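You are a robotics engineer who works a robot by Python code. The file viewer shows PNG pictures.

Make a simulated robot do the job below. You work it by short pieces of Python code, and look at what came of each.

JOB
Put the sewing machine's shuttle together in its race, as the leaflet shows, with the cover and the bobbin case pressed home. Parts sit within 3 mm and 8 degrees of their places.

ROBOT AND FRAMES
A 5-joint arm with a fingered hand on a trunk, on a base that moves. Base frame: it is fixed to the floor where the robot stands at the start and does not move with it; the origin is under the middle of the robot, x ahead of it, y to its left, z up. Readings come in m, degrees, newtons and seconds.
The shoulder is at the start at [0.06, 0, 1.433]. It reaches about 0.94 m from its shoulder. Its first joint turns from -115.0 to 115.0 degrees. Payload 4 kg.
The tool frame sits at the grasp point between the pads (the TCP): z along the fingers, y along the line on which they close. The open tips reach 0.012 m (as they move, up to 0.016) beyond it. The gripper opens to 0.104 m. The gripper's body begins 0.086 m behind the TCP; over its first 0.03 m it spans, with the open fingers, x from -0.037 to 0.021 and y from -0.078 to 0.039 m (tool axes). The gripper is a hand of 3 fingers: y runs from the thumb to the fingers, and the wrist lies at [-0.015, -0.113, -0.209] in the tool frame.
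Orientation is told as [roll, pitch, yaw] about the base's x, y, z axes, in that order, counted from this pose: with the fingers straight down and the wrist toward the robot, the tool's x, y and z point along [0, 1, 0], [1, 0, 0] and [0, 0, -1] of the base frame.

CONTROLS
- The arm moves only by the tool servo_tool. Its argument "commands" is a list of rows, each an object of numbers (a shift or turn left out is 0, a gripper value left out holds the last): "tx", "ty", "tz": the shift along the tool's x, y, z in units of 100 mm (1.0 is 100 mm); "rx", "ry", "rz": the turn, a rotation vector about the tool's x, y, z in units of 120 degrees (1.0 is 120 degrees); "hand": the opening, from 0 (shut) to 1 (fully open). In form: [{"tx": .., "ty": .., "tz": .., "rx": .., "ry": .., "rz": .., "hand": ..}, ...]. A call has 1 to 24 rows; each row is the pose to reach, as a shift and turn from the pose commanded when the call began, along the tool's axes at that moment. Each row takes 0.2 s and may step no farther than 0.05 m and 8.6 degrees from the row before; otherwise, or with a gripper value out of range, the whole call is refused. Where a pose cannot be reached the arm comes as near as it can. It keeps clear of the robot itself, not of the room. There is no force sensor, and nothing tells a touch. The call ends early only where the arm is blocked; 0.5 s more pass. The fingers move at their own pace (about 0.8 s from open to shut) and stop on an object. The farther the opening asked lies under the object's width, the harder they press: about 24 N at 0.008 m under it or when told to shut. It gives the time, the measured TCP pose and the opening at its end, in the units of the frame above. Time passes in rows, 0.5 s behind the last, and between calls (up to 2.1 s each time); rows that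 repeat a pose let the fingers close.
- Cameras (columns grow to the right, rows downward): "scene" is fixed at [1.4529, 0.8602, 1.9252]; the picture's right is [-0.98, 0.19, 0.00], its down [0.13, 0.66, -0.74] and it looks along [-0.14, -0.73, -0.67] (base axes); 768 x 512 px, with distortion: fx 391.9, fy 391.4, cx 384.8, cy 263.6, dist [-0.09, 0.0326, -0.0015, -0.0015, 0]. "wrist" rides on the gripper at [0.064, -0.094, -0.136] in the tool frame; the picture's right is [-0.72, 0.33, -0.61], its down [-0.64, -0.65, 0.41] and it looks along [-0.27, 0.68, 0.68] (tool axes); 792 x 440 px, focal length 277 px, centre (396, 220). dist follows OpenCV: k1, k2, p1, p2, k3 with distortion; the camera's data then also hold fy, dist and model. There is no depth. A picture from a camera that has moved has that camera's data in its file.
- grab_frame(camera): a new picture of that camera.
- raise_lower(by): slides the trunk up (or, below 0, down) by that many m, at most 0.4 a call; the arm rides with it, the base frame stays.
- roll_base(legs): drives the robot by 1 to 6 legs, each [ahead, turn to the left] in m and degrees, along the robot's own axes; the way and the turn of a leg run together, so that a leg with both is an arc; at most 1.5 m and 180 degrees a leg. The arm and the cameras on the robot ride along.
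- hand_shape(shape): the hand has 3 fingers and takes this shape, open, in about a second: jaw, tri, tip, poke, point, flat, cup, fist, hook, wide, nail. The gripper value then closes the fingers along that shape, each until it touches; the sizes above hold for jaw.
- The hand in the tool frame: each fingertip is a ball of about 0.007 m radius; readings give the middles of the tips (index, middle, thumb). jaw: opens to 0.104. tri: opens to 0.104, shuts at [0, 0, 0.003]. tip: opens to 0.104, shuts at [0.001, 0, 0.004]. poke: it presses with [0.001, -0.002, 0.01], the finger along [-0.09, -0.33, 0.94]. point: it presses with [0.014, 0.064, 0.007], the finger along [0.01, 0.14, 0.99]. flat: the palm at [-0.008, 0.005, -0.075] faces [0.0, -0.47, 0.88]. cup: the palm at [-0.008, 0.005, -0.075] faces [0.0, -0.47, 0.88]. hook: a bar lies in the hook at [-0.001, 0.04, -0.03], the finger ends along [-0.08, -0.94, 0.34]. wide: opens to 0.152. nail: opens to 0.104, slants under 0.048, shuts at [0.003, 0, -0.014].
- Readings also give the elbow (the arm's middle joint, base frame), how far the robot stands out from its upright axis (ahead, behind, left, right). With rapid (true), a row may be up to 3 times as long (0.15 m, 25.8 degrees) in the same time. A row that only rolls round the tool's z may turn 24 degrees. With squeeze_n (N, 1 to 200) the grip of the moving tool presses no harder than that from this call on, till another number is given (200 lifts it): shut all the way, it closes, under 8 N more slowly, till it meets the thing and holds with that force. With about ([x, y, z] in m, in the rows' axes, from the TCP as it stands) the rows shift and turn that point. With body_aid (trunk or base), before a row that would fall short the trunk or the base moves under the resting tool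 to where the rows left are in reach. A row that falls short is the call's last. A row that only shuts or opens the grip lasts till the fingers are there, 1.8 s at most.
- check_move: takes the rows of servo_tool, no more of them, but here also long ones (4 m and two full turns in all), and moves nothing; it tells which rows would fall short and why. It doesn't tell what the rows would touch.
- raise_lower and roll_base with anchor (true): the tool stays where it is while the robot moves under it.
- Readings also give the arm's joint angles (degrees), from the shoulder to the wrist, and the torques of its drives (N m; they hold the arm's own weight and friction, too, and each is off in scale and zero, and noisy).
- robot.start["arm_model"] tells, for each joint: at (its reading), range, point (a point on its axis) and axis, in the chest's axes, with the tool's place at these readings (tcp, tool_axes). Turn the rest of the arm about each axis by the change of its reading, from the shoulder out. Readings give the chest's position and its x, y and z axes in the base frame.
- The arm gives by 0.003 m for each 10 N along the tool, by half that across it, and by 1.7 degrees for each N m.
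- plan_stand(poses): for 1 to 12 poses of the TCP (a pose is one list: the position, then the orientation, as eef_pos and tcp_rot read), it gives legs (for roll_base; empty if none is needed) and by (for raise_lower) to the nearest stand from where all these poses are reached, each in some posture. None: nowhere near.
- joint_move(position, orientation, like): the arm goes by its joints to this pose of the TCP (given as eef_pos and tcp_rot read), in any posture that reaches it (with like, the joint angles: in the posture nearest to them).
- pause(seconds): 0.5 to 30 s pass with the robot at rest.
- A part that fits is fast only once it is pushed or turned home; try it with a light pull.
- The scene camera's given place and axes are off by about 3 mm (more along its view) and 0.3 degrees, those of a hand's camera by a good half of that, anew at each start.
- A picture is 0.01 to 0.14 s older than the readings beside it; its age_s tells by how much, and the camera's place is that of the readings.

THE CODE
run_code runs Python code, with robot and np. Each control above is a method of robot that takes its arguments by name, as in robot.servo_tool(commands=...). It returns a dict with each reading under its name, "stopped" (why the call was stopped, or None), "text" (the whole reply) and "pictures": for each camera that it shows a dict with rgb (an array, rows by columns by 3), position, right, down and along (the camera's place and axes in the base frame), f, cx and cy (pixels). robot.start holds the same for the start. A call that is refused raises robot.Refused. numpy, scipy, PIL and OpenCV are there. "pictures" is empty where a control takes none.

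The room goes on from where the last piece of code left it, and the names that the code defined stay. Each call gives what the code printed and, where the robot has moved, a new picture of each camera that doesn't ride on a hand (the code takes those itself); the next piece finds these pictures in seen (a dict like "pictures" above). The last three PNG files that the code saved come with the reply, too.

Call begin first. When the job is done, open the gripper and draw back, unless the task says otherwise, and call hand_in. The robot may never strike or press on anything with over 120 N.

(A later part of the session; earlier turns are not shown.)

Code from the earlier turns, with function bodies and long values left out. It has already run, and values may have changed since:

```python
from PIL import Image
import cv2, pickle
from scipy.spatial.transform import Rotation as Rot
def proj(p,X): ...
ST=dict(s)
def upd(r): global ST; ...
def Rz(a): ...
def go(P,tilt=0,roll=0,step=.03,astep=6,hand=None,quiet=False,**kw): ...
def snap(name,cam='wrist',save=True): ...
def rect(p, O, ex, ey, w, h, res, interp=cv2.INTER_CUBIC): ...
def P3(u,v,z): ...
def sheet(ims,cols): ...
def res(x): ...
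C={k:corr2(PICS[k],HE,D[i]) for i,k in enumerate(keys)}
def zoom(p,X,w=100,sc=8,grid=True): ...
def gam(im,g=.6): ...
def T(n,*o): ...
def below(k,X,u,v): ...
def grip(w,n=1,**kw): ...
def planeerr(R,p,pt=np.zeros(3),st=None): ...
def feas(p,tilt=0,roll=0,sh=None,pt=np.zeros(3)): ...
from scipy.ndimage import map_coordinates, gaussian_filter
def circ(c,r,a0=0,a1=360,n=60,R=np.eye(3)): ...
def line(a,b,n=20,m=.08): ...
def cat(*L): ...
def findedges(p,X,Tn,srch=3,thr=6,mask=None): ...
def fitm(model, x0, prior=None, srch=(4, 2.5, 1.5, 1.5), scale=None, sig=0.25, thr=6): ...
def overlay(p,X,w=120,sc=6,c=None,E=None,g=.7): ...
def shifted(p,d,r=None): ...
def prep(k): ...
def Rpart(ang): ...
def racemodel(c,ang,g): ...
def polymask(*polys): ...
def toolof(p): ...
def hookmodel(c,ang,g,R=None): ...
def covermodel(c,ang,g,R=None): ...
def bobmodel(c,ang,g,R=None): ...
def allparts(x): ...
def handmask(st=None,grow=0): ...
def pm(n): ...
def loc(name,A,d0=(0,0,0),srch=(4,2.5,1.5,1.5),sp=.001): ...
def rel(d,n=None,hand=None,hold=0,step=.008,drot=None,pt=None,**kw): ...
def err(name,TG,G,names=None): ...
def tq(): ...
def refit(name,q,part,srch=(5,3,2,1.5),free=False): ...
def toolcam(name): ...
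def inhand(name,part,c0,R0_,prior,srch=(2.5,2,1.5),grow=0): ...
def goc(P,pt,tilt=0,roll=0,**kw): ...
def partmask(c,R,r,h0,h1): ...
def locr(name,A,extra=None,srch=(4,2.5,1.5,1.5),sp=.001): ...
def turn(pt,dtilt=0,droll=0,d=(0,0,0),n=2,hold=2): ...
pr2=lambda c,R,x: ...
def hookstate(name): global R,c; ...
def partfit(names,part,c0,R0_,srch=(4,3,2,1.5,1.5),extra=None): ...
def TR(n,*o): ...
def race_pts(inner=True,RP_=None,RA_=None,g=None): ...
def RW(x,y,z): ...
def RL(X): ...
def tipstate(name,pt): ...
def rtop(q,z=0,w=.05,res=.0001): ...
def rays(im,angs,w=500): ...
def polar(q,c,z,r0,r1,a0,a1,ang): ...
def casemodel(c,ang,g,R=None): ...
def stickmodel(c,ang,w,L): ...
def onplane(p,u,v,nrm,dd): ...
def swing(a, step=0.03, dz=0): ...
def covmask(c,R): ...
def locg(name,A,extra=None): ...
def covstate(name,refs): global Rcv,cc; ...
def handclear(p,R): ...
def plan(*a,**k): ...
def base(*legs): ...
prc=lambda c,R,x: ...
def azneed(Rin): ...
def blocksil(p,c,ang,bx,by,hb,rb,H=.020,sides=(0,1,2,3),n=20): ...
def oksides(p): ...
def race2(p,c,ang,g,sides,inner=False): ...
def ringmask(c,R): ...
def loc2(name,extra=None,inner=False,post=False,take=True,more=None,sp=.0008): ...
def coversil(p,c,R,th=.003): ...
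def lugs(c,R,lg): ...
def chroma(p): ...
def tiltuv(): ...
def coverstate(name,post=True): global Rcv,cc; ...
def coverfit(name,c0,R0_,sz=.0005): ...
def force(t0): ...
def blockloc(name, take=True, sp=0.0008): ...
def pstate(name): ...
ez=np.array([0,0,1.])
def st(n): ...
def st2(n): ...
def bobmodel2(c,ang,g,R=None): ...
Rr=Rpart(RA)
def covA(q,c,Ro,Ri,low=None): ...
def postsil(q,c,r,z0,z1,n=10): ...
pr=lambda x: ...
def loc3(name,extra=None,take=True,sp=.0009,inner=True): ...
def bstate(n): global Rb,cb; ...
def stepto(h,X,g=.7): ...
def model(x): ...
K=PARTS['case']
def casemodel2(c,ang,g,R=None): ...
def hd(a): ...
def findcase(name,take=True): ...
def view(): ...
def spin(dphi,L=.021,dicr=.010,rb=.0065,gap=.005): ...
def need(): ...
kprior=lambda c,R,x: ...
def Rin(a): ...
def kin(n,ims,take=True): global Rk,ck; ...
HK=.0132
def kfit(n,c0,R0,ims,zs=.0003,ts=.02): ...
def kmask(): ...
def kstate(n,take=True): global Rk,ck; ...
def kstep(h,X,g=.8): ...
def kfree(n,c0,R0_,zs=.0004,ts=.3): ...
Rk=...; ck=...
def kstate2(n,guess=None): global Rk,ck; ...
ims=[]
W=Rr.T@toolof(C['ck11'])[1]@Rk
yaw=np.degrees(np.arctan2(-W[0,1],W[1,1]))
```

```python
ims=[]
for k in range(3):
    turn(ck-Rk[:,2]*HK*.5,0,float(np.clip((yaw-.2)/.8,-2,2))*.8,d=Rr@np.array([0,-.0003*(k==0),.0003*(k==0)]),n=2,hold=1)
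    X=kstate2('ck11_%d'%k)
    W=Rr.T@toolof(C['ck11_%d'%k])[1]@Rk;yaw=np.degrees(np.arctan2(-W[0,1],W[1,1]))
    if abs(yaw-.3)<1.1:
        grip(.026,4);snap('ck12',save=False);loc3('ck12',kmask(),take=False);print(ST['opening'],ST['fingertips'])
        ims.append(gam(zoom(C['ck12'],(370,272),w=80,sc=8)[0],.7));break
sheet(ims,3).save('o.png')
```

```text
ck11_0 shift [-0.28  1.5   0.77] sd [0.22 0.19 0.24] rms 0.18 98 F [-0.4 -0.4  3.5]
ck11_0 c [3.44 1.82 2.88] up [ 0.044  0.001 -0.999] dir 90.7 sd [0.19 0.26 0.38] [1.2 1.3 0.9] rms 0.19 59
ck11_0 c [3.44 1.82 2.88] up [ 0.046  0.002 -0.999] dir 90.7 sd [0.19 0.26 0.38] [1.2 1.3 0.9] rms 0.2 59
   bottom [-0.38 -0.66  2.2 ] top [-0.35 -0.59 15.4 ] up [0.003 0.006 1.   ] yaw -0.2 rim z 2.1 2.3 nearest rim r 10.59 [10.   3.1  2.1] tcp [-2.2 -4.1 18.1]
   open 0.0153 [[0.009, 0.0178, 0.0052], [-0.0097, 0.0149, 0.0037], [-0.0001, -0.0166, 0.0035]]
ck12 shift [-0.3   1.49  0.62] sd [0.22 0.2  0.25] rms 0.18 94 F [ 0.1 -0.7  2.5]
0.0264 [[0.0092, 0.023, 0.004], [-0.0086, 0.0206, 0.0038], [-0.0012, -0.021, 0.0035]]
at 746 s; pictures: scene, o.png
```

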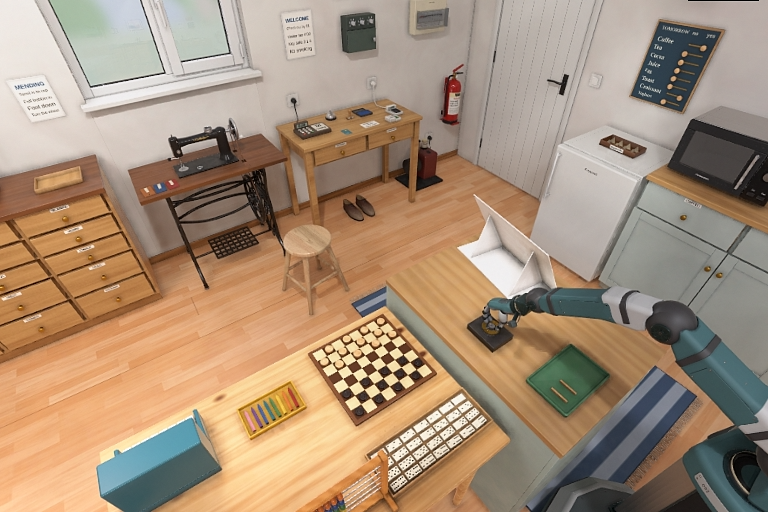

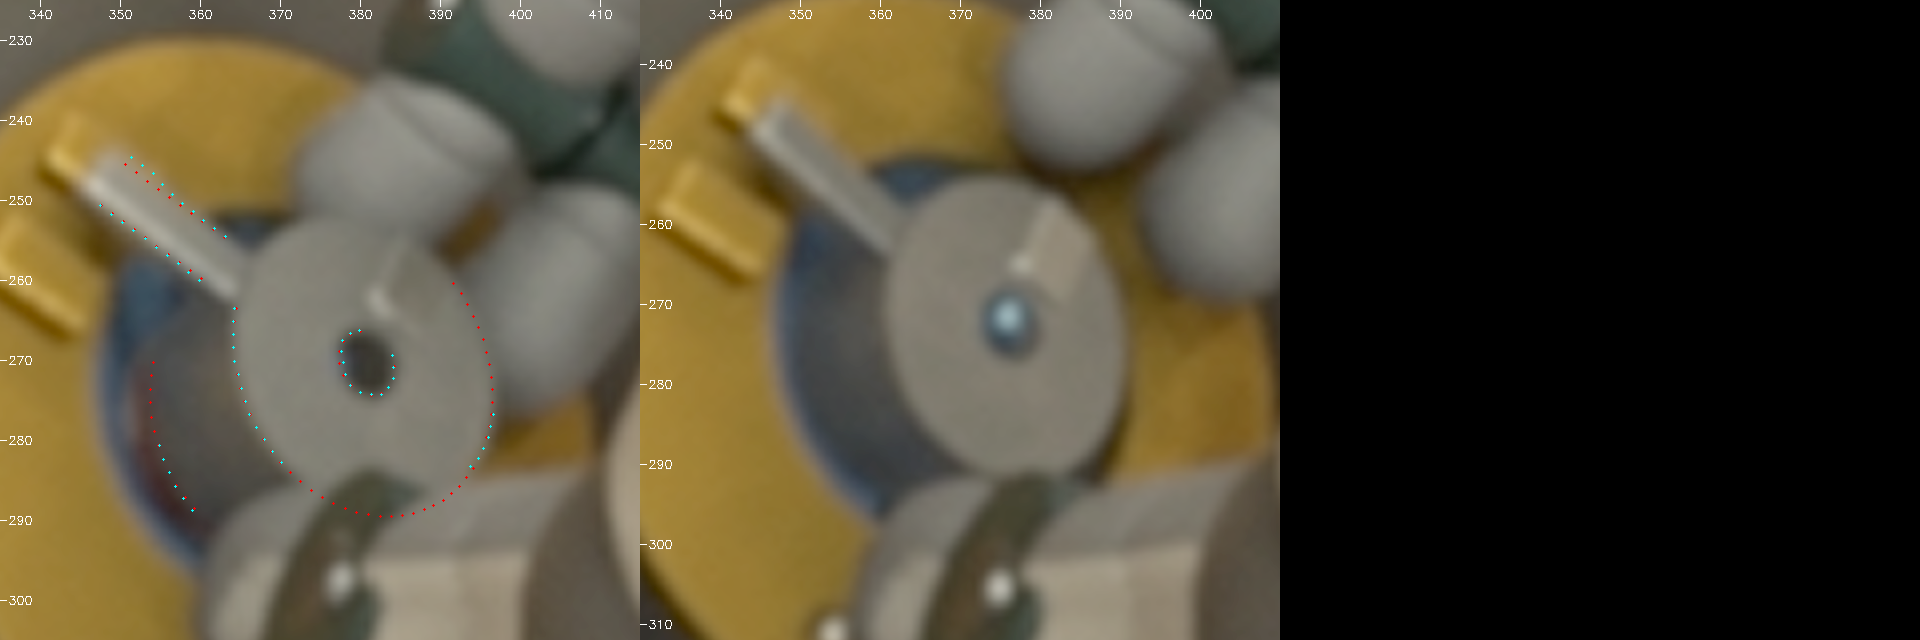

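```python
rel(ez*.025,step=.005,hold=1)
def survey(tag,side=True):
    go(P3(.415,-.46,.905),5,0,quiet=True);loc3(tag+'a',inner=False)
    go(P3(.41,-.495,.90),5,0,quiet=True);loc3(tag+'t',inner=False)
    N=[tag+'a',tag+'t']
    if side:
        go(P3(.40,-.47,.91),25,0,quiet=True);go(P3(.395,-.48,.895),48,0,quiet=True);loc3(tag+'s',inner=False);N.append(tag+'s')
        go(P3(.40,-.47,.92),20,0,quiet=True)
    return N
def casefit(N,z0,yaw0):
    g=K['g']
    def model(x):
        R=Rr@Rot.from_rotvec([x[3],x[4],0]).as_matrix()@Rz(x[5]);c=RW(*x[:3]);e=lambda a,b,h=-.0009:c+R@np.array([a,b,h])
        return [(C[n],*(cat(circ(c,x[6]/1000,105,340,48,R),circ(c,x[6]/1000,20,75,9,R),line(e(g[2],.0135),e(g[2],.0255),10),line(e(-g[2],.0135),e(-g[2],.0255),10)) if n[-1]!='s' else cat(circ(c,x[6]/1000,105,330,48,R))),handmask(C[n]['st'])) for n in N]
    x,sd,rms,n_,E=fitm(model,[0,-.5,z0,0,0,yaw0,12.1],srch=(4,3,2,1.5),scale=[1,1,1,.02,.02,1,1],prior=lambda x:np.r_[x[3:5]/.1,(x[6]-12.2)/.2])
    print('case top',x[:3].round(2),'tilt',np.degrees(x[3:5]).round(1),'yaw',x[5].round(1),'R',x[6].round(2),'sd',sd.round(2),'rms',round(rms,2))
    M=model(x);return x,[overlay(m[0],m[1],w=130 if n[-1]=='s' else 91,sc=7 if n[-1]=='s' else 10,c=proj(m[0],RW(0,8,6))[0],E=e) for n,m,e in zip(N,M,E)]
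N=survey('sv1');xk,ims=casefit(N,11.3,-4)
sheet(ims[1:],2).save('o.png')
```

```text
sv1a shift [-0.38  1.09  0.91] sd [0.21 0.18 0.14] rms 0.15 160 F [ 0.5  0.1 -0.7]
sv1t shift [-0.64  0.49  0.77] sd [0.2  0.18 0.14] rms 0.2 135 F [ 2.  -0.1 -3.6]
sv1s shift [-1.65  0.91 -0.67] sd [0.13 0.09 0.12] rms 0.24 120 F [ 9.2  0.  -3.3]
case top [-0.21 -0.73  9.94] tilt [ 7.3 -0.7] yaw -2.3 R 12.16 sd [0.05 0.03 0.06 0.   0.01 0.2  0.03] rms 0.15
at 754 s; pictures: scene, o.png
```

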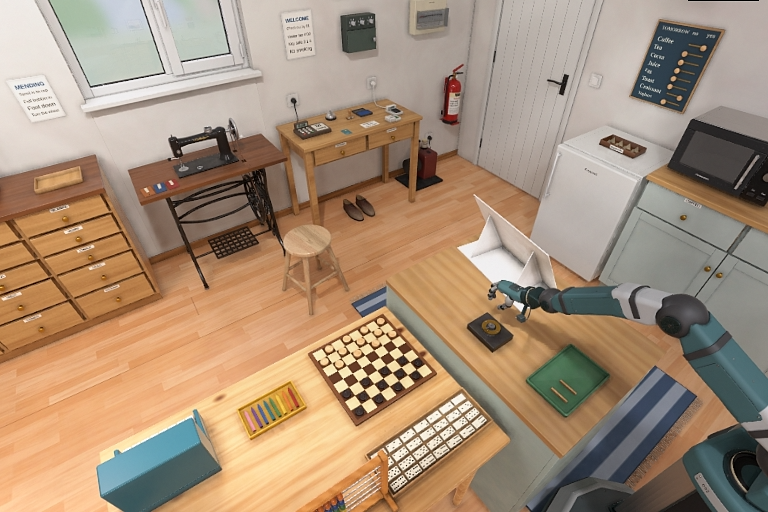

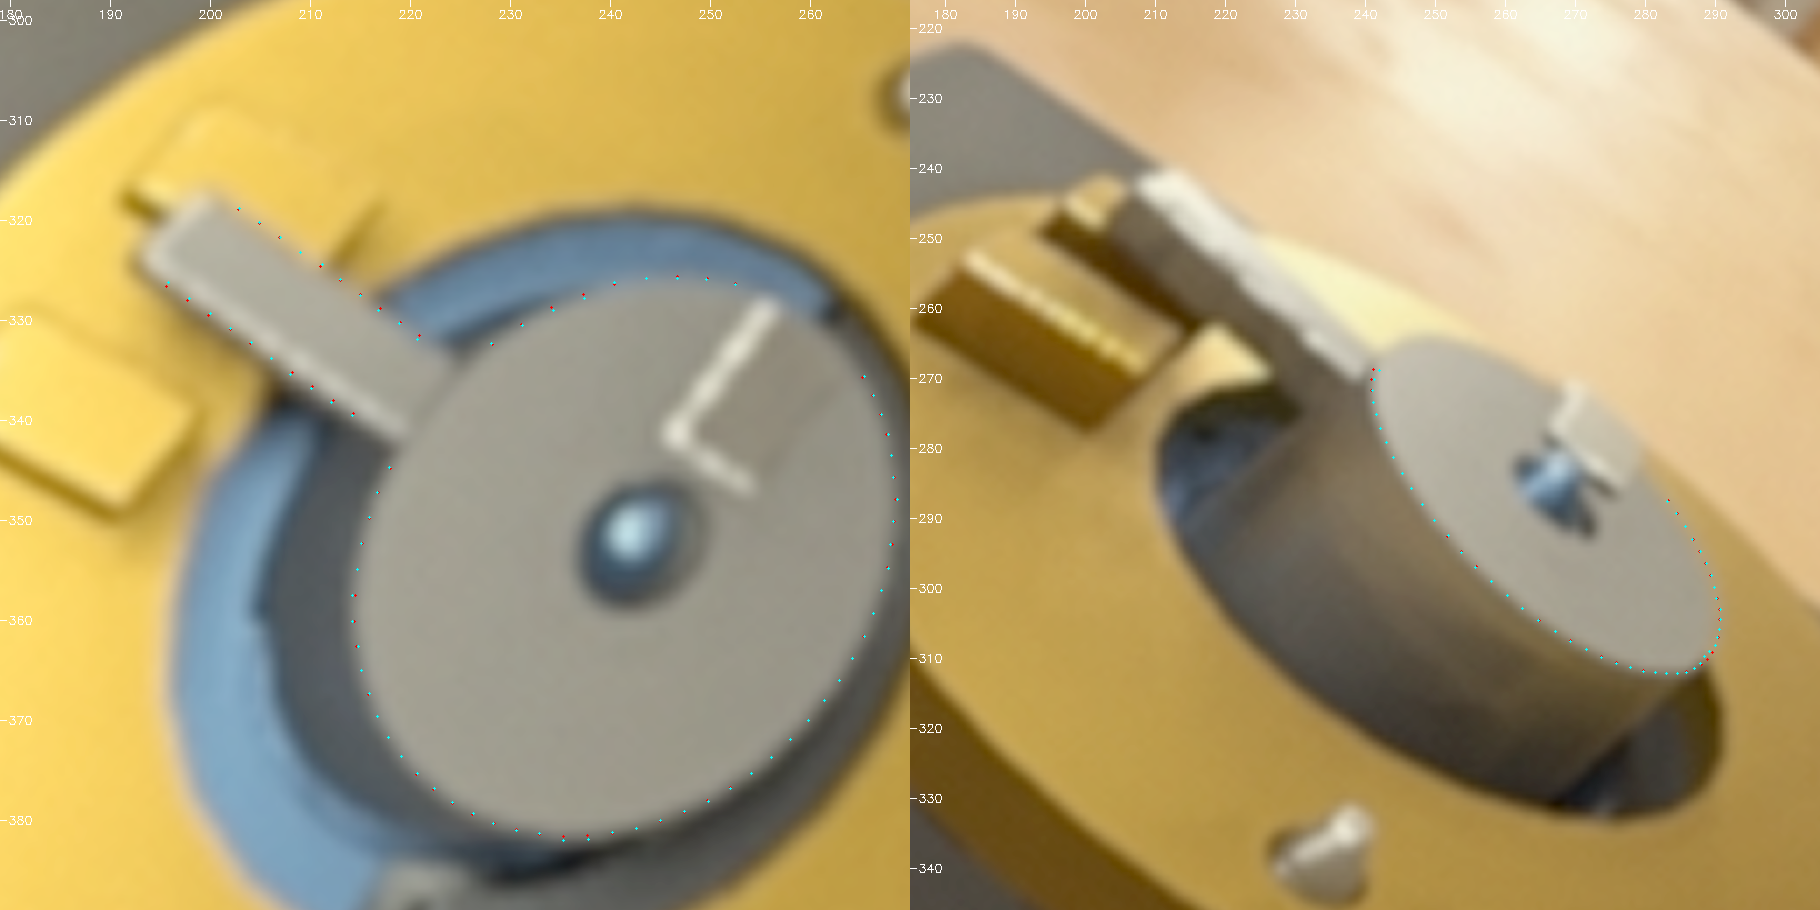

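```python
go(P3(.43,-.43,.92),0,0,quiet=True)
upd(robot.hand_shape(shape='tip'));grip(.036,6,squeeze_n=200);print(ST['fingertips'],ST['opening'])
IP=np.array(ST['fingertips'][0])
goc(RW(12.5,23.5,30),IP,0,0,step=.015)
ims=[]
def nstate(n):
    q,tp,tR=loc3(n,inner=False);X=tp+tR@IP
    print('   ball',RL(X).round(2),'reading',ST['fingertips'][0])
    ims.append(overlay(q,circ(X,.0065,n=16)[0],w=80,sc=8,c=proj(q,RW(0,14,8))[0]));return X
X=nstate('n0')
rel(RW(12.5,23.5,19)-X,step=.004,hold=1);X=nstate('n1');t0=tq()
rel(RW(11.5,23.5,15)-X,step=.002,hold=1);X=nstate('n2')
sheet(ims,3).save('o.png')
```

```text
[[0.0, 0.0253, 0.0042], [-0.0092, -0.004, -0.0466], [0.0006, -0.0261, 0.0031]] 0.037
t 759.2 pos [0.9463, 0.1131, 0.8911] rpy [0.1, 0.1, -62.5] open 0.037 q [67.4, 58.4, 69.6, 15.3, 0.1] base [0.541, 0.7444, 4.9] chestz 1.1435 stop None
n0 shift [-1.2   0.48  0.51] sd [0.26 0.33 0.41] rms 0.41 53 F [-0.2 -0.4  0.7]
   ball [12.39 24.19 29.85] reading [0.0, 0.0253, 0.0042]
n1 shift [-1.09  0.89  0.71] sd [0.25 0.3  0.37] rms 0.17 42 F [-0.2 -0.2  0.2]
   ball [12.28 24.37 19.69] reading [0.0, 0.0253, 0.0042]
n2 shift [-1.09  0.8   0.76] sd [0.27 0.37 0.4 ] rms 0.19 35 F [-0.2 -0.2  0.5]
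   ball [11.23 22.91 14.85] reading [0.0, 0.0253, 0.0042]
at 761 s; pictures: scene, o.png
```

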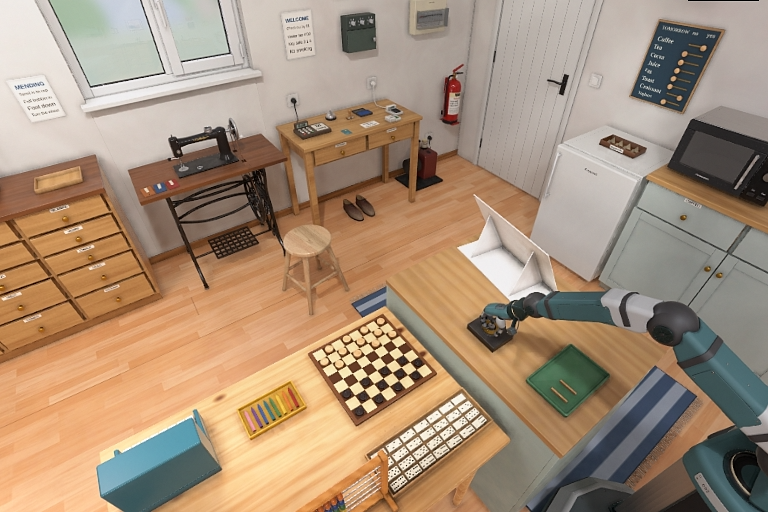

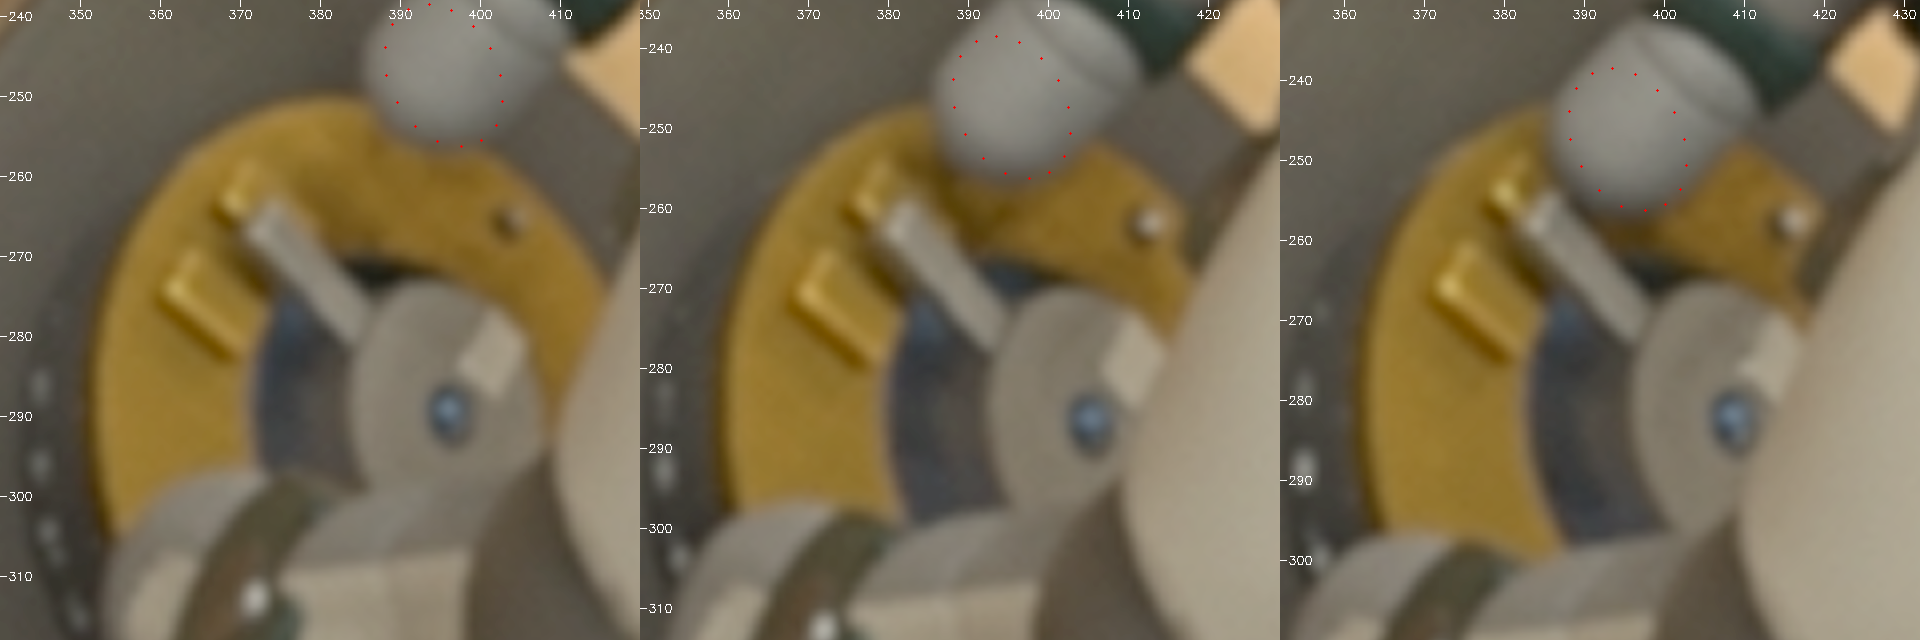

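```python
ims=[]
def rview(n,z=.0115):
    q=C[n];im=gam(rect(q,RW(-15,32,z*1000),Rr[:,0],-Rr[:,1],.03,.04,.00006),.7).copy()
    for xx in (-1.3,.73,2.73): cv2.line(im,(int((xx+15)/.06),0),(int((xx+15)/.06),90),(255,0,0))
    return im
def fingerx(n):
    q=C[n];xs=np.arange(-8,8,.05);G=q['rgb'].astype(float)
    pr=np.mean([[map_coordinates(G[...,2],proj(q,np.array([RW(a,y,11.5) for a in xs]))[:,::-1].T,order=1)] for y in (20,21,22,23,24)],0)[0]
    i=np.argmax(np.gradient(gaussian_filter(pr,4))[xs<1.5]);return xs[i]
print('edge',fingerx('n0'),fingerx('n1'),fingerx('n2'));f0=fingerx('n2');out=[rview('n2')]
for k in range(5):
    tx=max(RL(X)[0]-(1.3 if k==0 else .8),6.8)
    d=RW(tx,23.2,14.6)-X;d=Rr@((Rr.T@d)*[1,.5,.5]);rel(d,step=.001,hold=2);n='n%d'%(3+k);X=nstate(n);f=fingerx(n);print('   edge',round(f,2));out.append(rview(n))
    if abs(f-f0)>.6: break
sheet(out,3).save('o.png')
```

```text
edge -1.1000000000000245 -1.500000000000023 -1.4500000000000233
n3 shift [-0.72  0.81  0.65] sd [0.26 0.33 0.39] rms 0.21 34 F [-0.   0.2  1. ]
   ball [10.19 22.92 14.49] reading [0.0, 0.0253, 0.0042]
   edge -1.5
n4 shift [0.27 1.31 0.03] sd [0.27 0.35 0.39] rms 0.21 35 F [-0.1  0.2  2.7]
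   ball [ 9.36 22.97 14.18] reading [-0.0007, 0.0267, 0.0036]
   edge -1.5
n5 shift [ 0.3   1.22 -0.12] sd [0.27 0.35 0.39] rms 0.21 35 F [ 0.4 -0.2  2.8]
   ball [ 8.95 23.01 14.55] reading [-0.0007, 0.0267, 0.0036]
   edge -1.6
n6 shift [-0.66  1.3   0.98] sd [0.27 0.38 0.41] rms 0.24 34 F [ 0.  -0.1  5.1]
   ball [ 8.12 22.75 14.56] reading [-0.0007, 0.0267, 0.0036]
   edge -1.3
n7 shift [0.71 0.65 0.15] sd [0.27 0.36 0.41] rms 0.18 35 F [ 0.3 -0.4  4.5]
   ball [ 7.2  23.59 15.32] reading [0.0001, 0.0249, 0.0043]
   edge -2.25
at 765 s; pictures: scene, o.png
```

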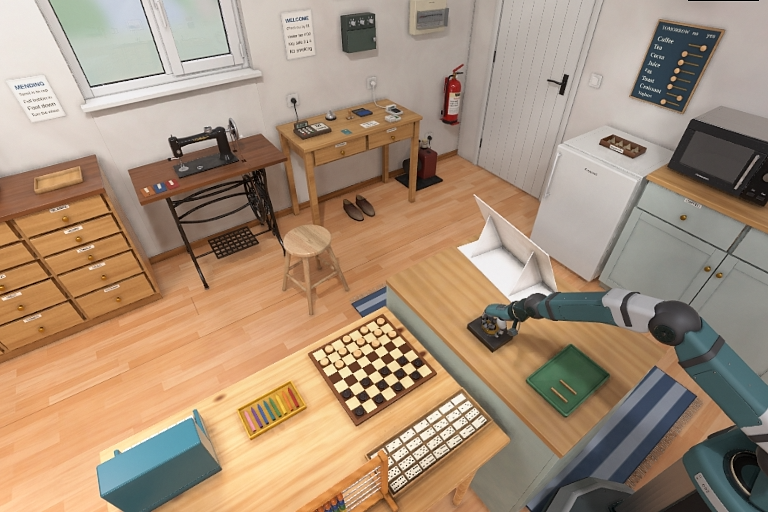

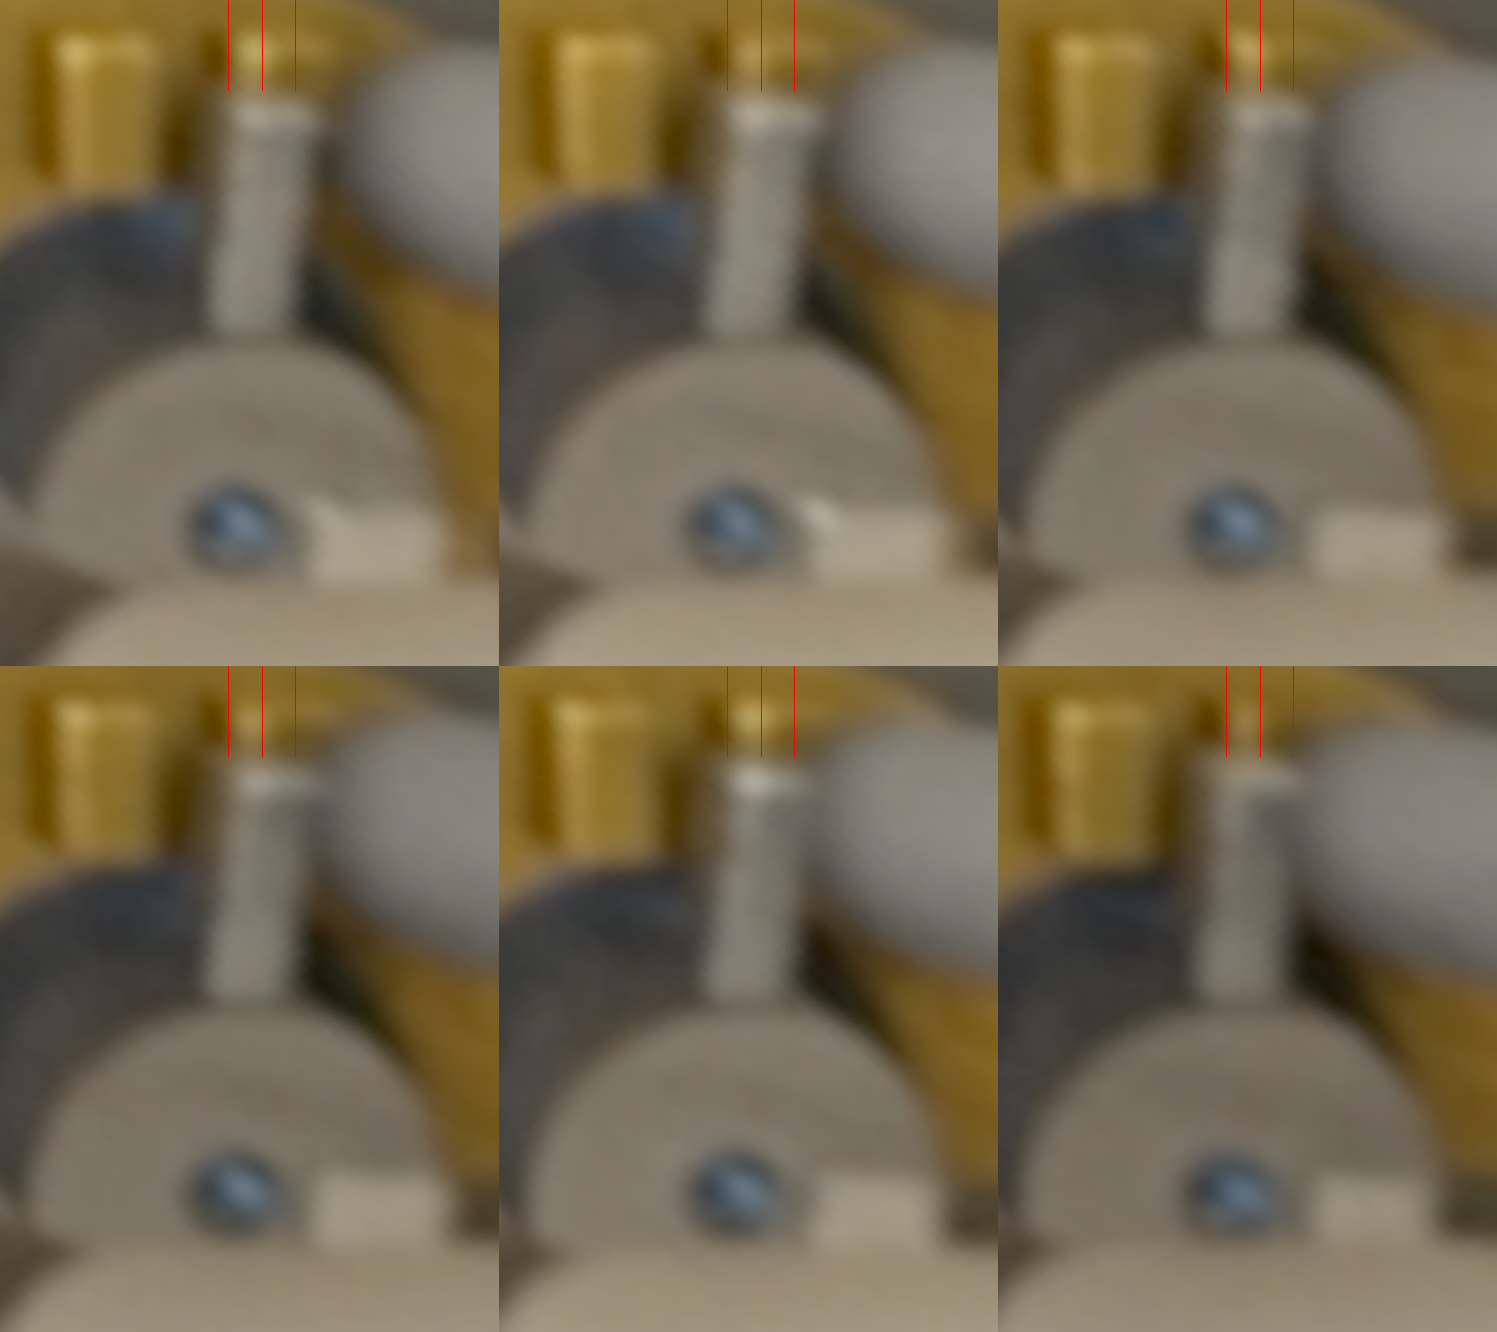

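```python
rel(Rr@np.array([.001,0,.003]),step=.0015);rel(ez*.022,step=.006)
N=survey('sv2');xk,ims=casefit(N,9.9,0)
sheet(ims[1:],2).save('o.png')
```

```text
sv2a shift [-0.56 -0.06  1.73] sd [0.21 0.18 0.14] rms 0.17 159 F [ 1.   0.7 -1.5]
sv2t shift [-0.46  0.55  0.84] sd [0.2  0.18 0.15] rms 0.2 131 F [ 2.4  0.2 -3.7]
sv2s shift [-1.3   2.02  0.3 ] sd [0.13 0.09 0.13] rms 0.32 122 F [ 6.5  0.2 -2.5]
case top [-0.1   0.41  8.35] tilt [-0.  -0.3] yaw 1.4 R 12.21 sd [0.04 0.03 0.06 0.01 0.01 0.2  0.03] rms 0.11
at 773 s; pictures: scene, o.png
```

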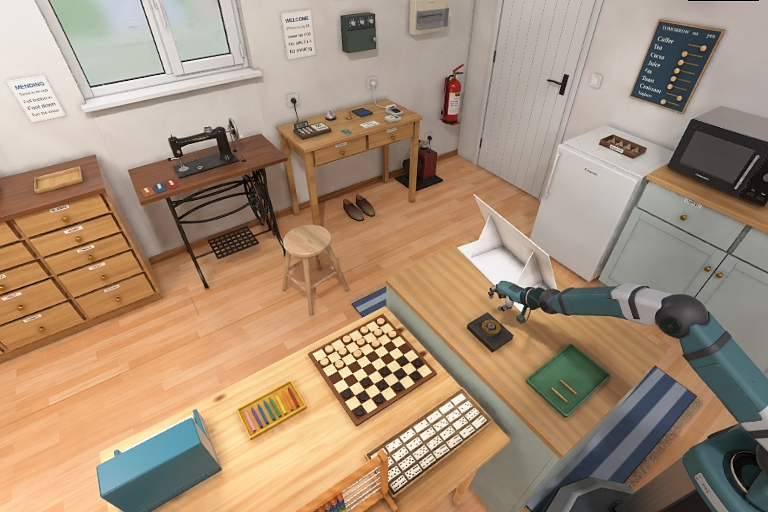

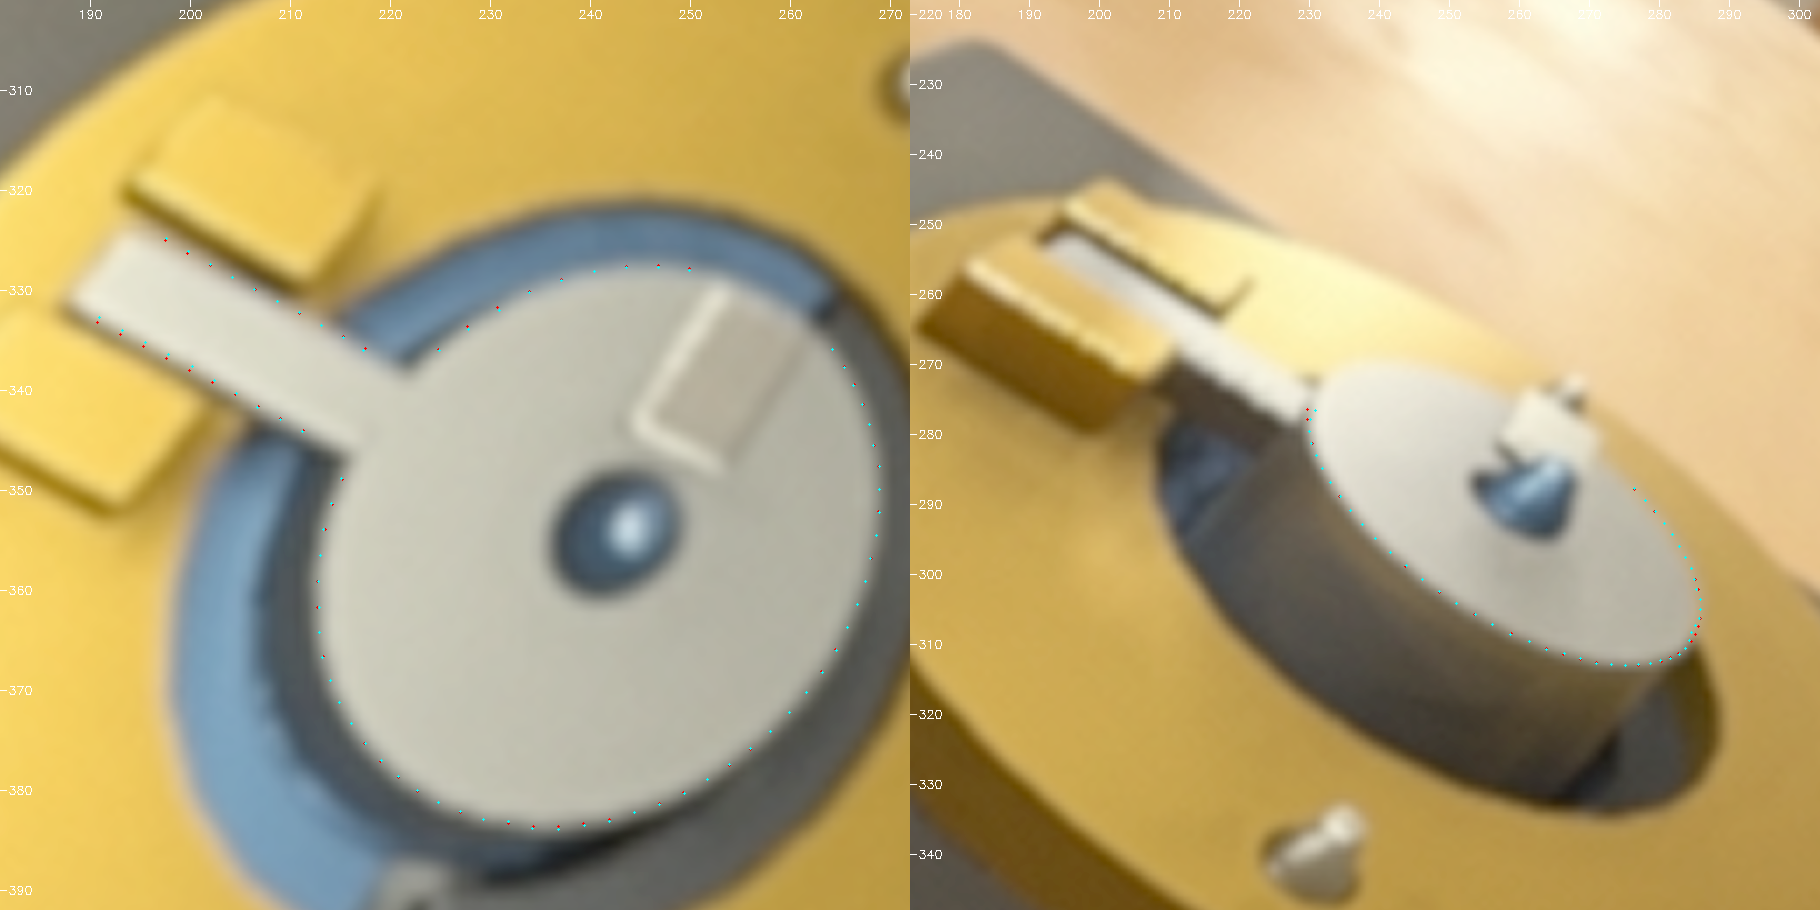

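```python
go(P3(.43,-.43,.92),0,0,quiet=True)
upd(robot.hand_shape(shape='tri'));grip(.012,4,squeeze_n=200);grip(.004,4);print(ST['fingertips'],ST['opening'])
f=np.array(ST['fingertips']);A=np.c_[2*f[:,:2],np.ones(3)];s=np.linalg.solve(A,(f[:,:2]**2).sum(1));print(s[:2],np.sqrt(s[2]+s[:2]@s[:2]))
GP2=np.r_[-.0002,s[1],.0102];KC=np.array([-.1,.3])
goc(RW(*KC,28),GP2,0,0,step=.015)
ims=[]
def prs(n):
    q,tp,tR=loc3(n,inner=False);X=tp+tR@GP2
    print('   pads at',RL(X).round(2),ST['fingertips']);ims.append(gam(zoom(q,(372,274),w=90,sc=7)[0],.7));return X,Rr.T@force(t0)
X,F=prs('kp0')
rel(RW(*KC,16)-X,step=.004,hold=1);t0=tq();X,F=prs('kp1')
rel(RW(*KC,12.8)-X,step=.002,hold=1);X,F=prs('kp2')
sheet(ims,3).save('o.png')
```

```text
[[0.0085, 0.0098, 0.0039], [-0.0097, 0.0091, 0.0038], [0.0006, -0.0102, 0.0028]] 0.0043
[-0.0003  0.0017] 0.011950895372793044
t 780.0 pos [0.9327, 0.096, 0.8953] rpy [0.2, 0.1, -64.3] open 0.0043 q [69.0, 59.4, 67.0, 16.7, 0.3] base [0.541, 0.7444, 4.9] chestz 1.1435 stop None
kp0 shift [-0.25  1.94  0.62] sd [0.24 0.21 0.26] rms 0.15 104 F [ 0.5 -0.1 -0.5]
   pads at [-1.85  2.3  28.46] [[0.0085, 0.0098, 0.0039], [-0.0097, 0.0091, 0.0038], [0.0006, -0.0102, 0.0028]]
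kp1 shift [-1.24  0.92  1.  ] sd [0.23 0.19 0.25] rms 0.17 98 F [0. 0. 0.]
   pads at [-0.36  0.89 15.28] [[0.0085, 0.0098, 0.0039], [-0.0097, 0.0091, 0.0038], [0.0006, -0.0102, 0.0028]]
kp2 shift [0.11 1.5  1.49] sd [0.23 0.2  0.26] rms 0.24 97 F [-0.2  0.3  0.4]
   pads at [-0.81  0.42 13.11] [[0.0085, 0.0098, 0.0039], [-0.0097, 0.0091, 0.0038], [0.0006, -0.0102, 0.0028]]
at 782 s; pictures: scene, o.png
```

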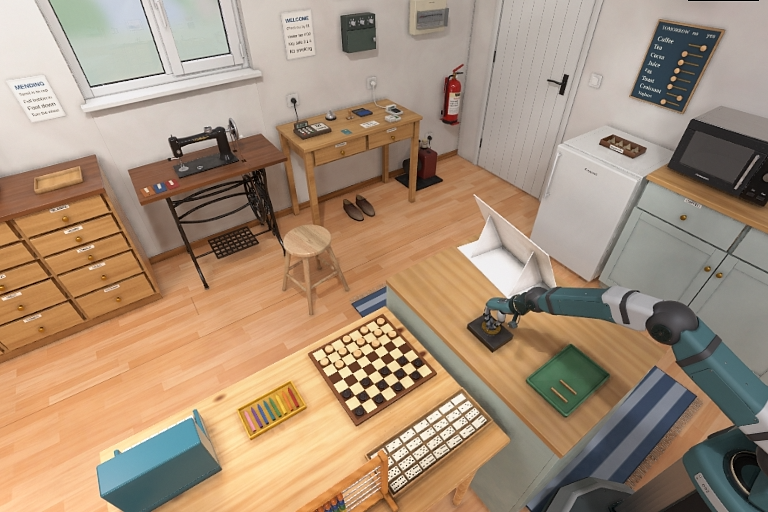

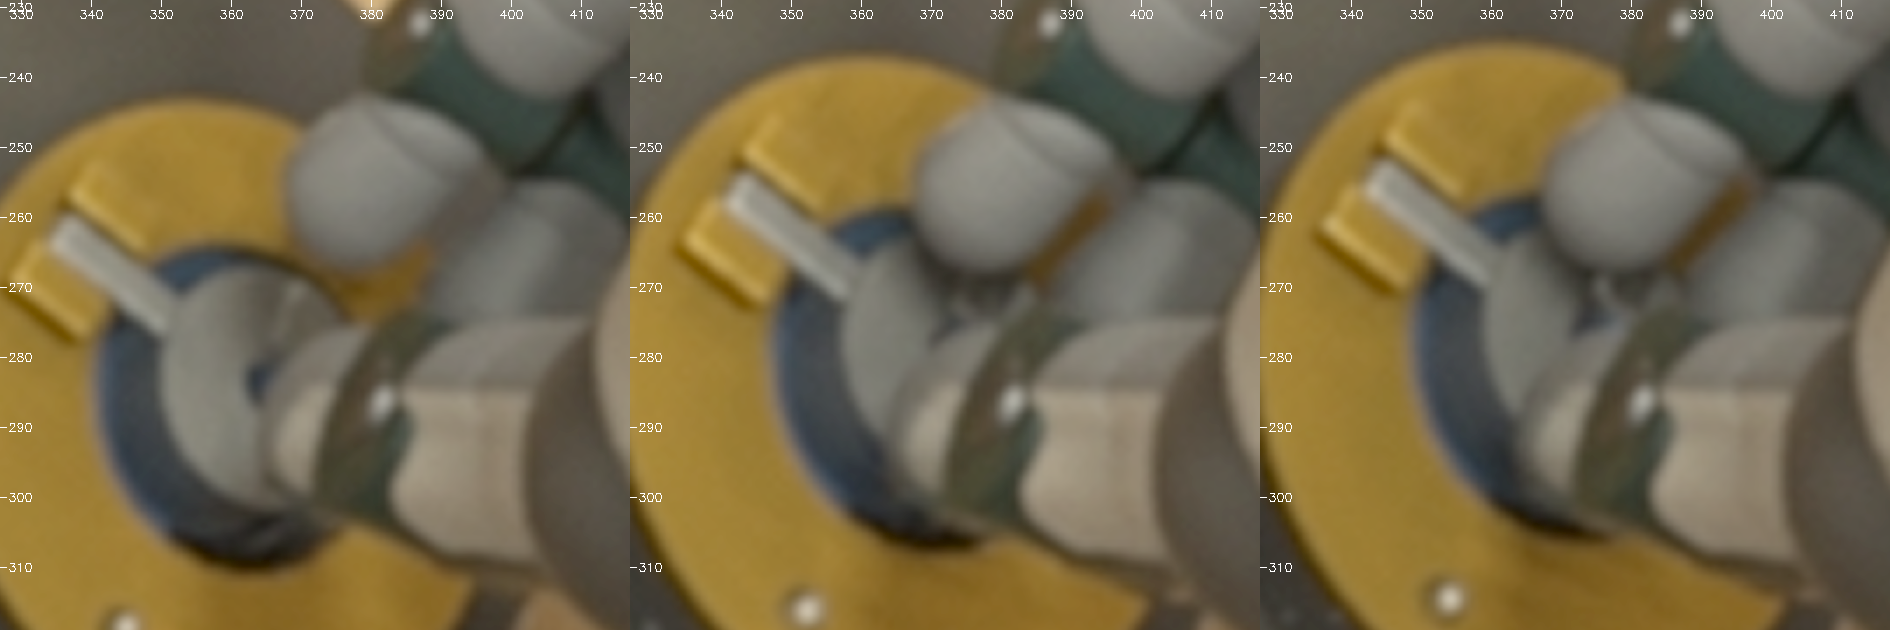

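```python
ims=[];KC=np.array([.2,.3])
rel(RW(*KC,10.3)-X,step=.0015,hold=1);X,F=prs('kp3')
for k in range(8):
    d=np.r_[(KC-RL(X)[:2])*(.6 if F[2]<4 else .2),-1.5]/1000
    rel(Rr@d,step=.002,hold=2);X,F=prs('kp%d'%(4+k))
    if F[2]>13: break
sheet(ims[-6:],3).save('o.png')
```

```text
kp3 shift [0.24 1.36 0.81] sd [0.23 0.19 0.26] rms 0.19 97 F [-1.3  0.6  3.2]
   pads at [ 0.85  0.5  11.65] [[0.0085, 0.0098, 0.0039], [-0.0088, 0.0081, 0.0032], [0.0006, -0.0102, 0.0028]]
kp4 shift [-0.16  1.83  1.04] sd [0.22 0.19 0.24] rms 0.19 97 F [-2.6 -0.1  9.7]
   pads at [ 0.86 -0.09 12.12] [[0.0085, 0.0098, 0.0039], [-0.0088, 0.0081, 0.0032], [0.0006, -0.0102, 0.0028]]
kp5 shift [-0.27  1.83  1.01] sd [0.22 0.19 0.25] rms 0.25 97 F [-3.   1.5  9.6]
   pads at [ 0.85  0.15 11.99] [[0.0085, 0.0098, 0.0039], [-0.0088, 0.0081, 0.0032], [0.0006, -0.0102, 0.0028]]
kp6 shift [-0.49  2.28  1.5 ] sd [0.22 0.19 0.25] rms 0.21 97 F [-4.7  0.9 15.7]
   pads at [ 0.75 -0.14 12.  ] [[0.0085, 0.0098, 0.0039], [-0.0089, 0.0083, 0.0042], [0.0006, -0.0102, 0.0028]]
at 785 s; pictures: scene, o.png
```

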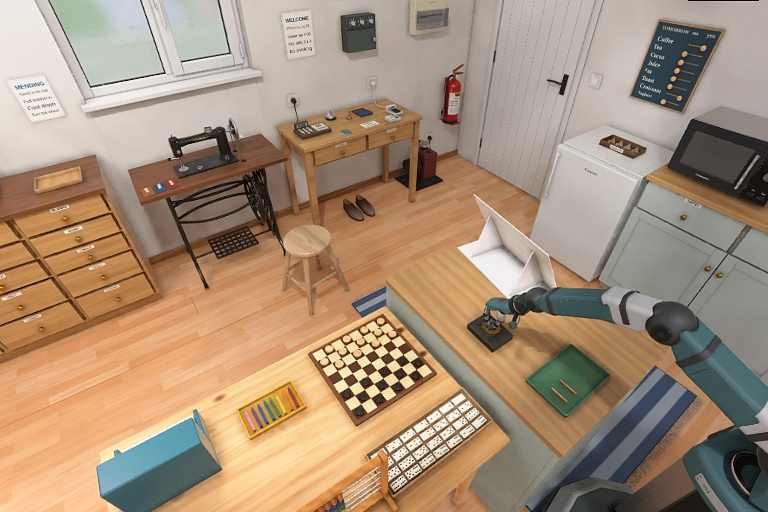

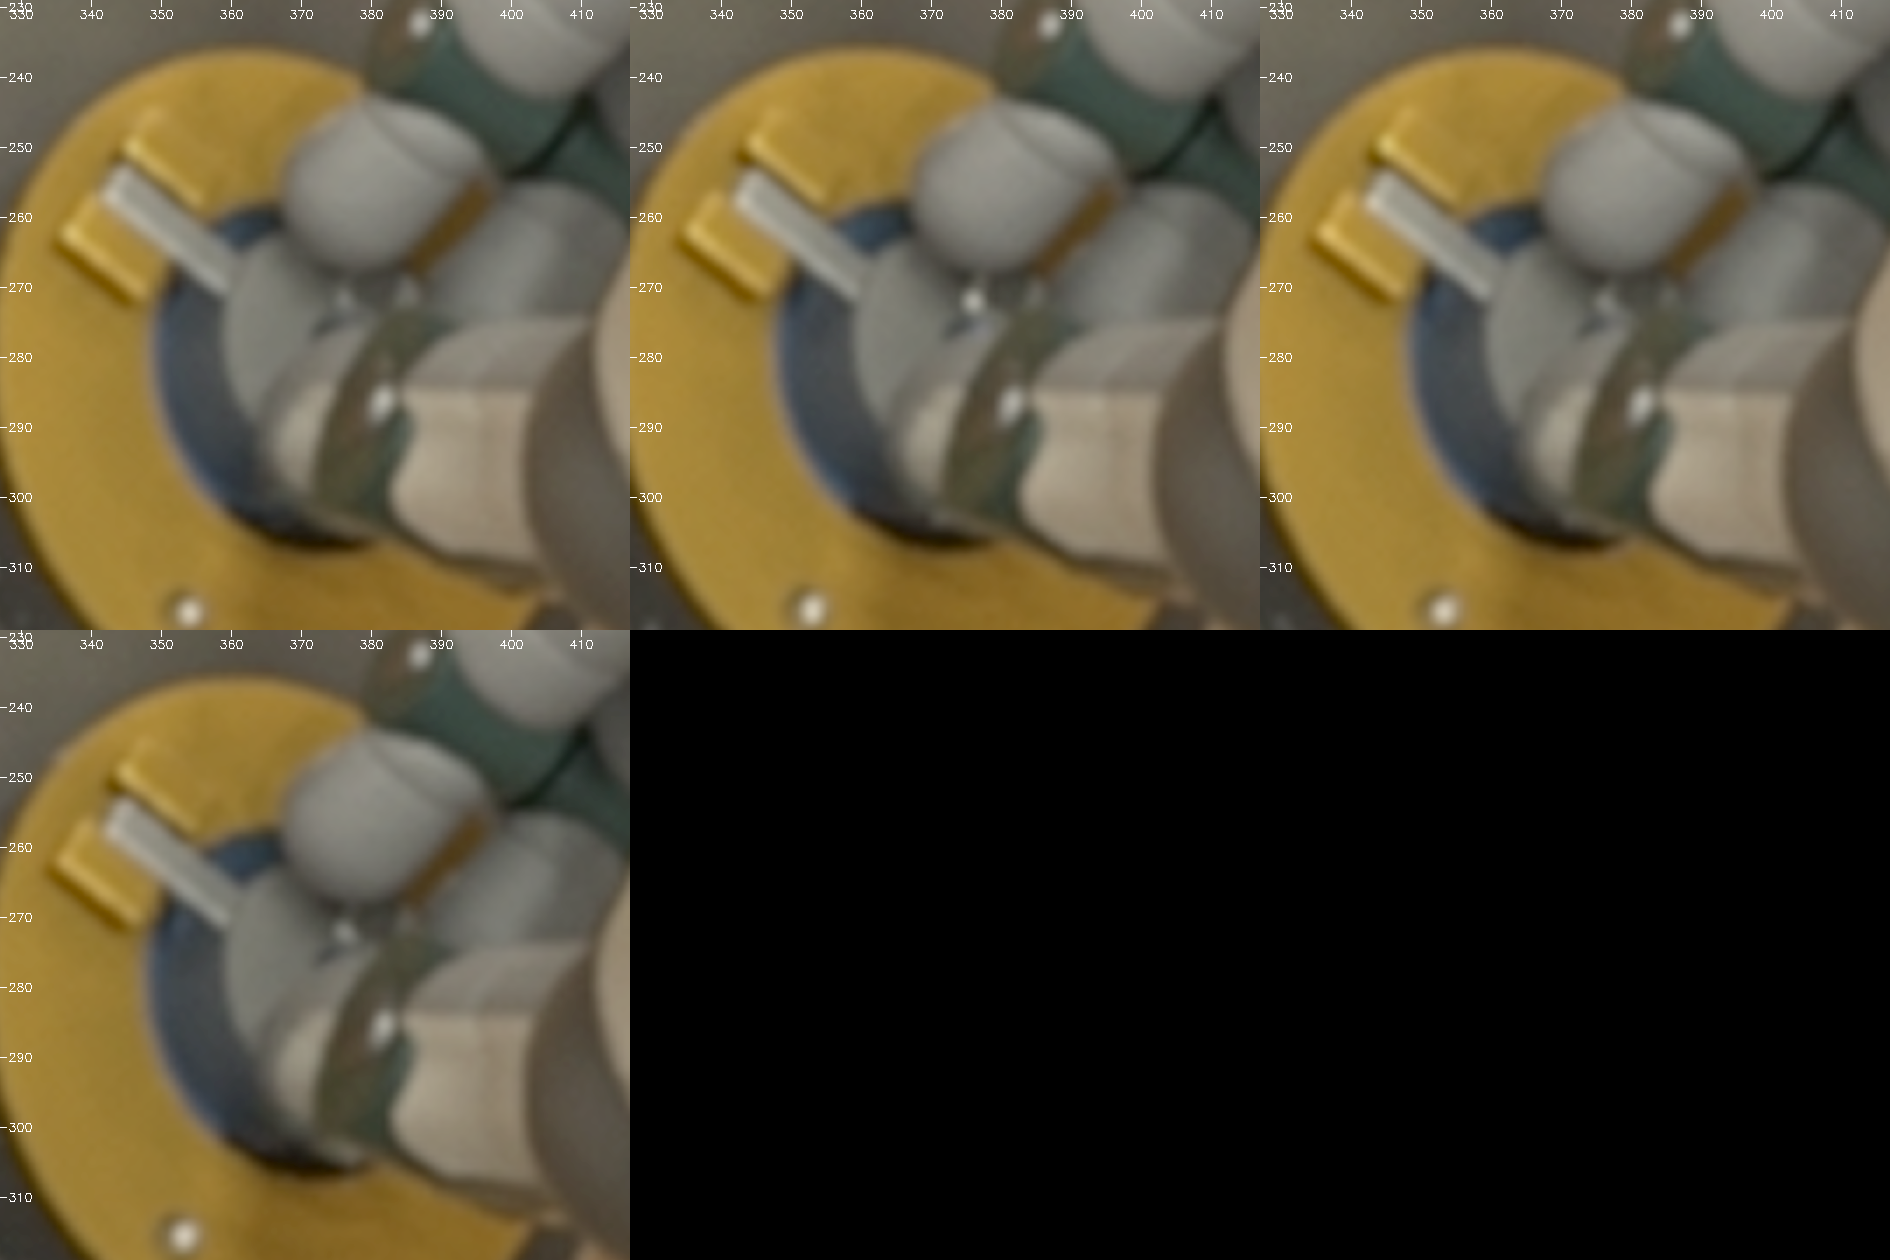

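```python
ims=[]
for k in range(4):
    rel(Rr@np.array([-.0002,0,-.0015]),step=.002,hold=3);X,F=prs('kq%d'%k)
    if F[2]>23: break
pi=ims[-1]
rel(ez*.012,step=.003,hold=1);rel(ez*.02,step=.007)
grip(.03,4)
N=survey('sv3');xk,ims=casefit(N,8.3,1)
sheet(ims[1:],2).save('o.png');Image.fromarray(pi).save('f.png')
```

```text
kq0 shift [-0.43  2.34  1.64] sd [0.22 0.19 0.25] rms 0.22 97 F [-5.2  0.5 17.5]
   pads at [ 0.53 -0.22 12.18] [[0.0085, 0.0098, 0.0039], [-0.0089, 0.0083, 0.0042], [0.0006, -0.0102, 0.0028]]
kq1 shift [-0.3   2.43  1.58] sd [0.22 0.19 0.25] rms 0.22 97 F [-7.   1.4 20.7]
   pads at [ 0.67 -0.22 11.8 ] [[0.0085, 0.0098, 0.0039], [-0.009, 0.0079, 0.0032], [0.0006, -0.0102, 0.0028]]
kq2 shift [0.21 2.11 0.61] sd [0.22 0.19 0.25] rms 0.22 97 F [-6.5 -0.8 21.9]
   pads at [ 0.51  0.16 10.87] [[0.0085, 0.0098, 0.0039], [-0.0084, 0.0057, 0.0019], [-0.0005, -0.0093, 0.002]]
kq3 shift [0.29 2.09 0.64] sd [0.22 0.19 0.25] rms 0.25 97 F [-7.  -0.9 26.3]
   pads at [ 0.61  0.13 10.93] [[0.0085, 0.0098, 0.0039], [-0.0088, 0.006, 0.0021], [-0.0002, -0.0099, 0.0033]]
sv3a shift [-0.19  1.44  0.58] sd [0.21 0.18 0.14] rms 0.21 161 F [ 0.4  0.5 -1.1]
sv3t shift [-1.1   1.1   0.78] sd [0.2  0.18 0.14] rms 0.18 137 F [ 1.6  0.5 -2.8]
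sv3s shift [ 0.28 -1.62 -0.86] sd [0.18 0.16 0.19] rms 0.49 54 F [ 7.2  0.5 -2.5]
case top [-0.48 -0.11  9.24] tilt [-0.8  0.4] yaw 1.3 R 12.19 sd [0.06 0.04 0.15 0.01 0.01 0.3  0.04] rms 0.13
at 798 s; pictures: scene, o.png, f.png
```

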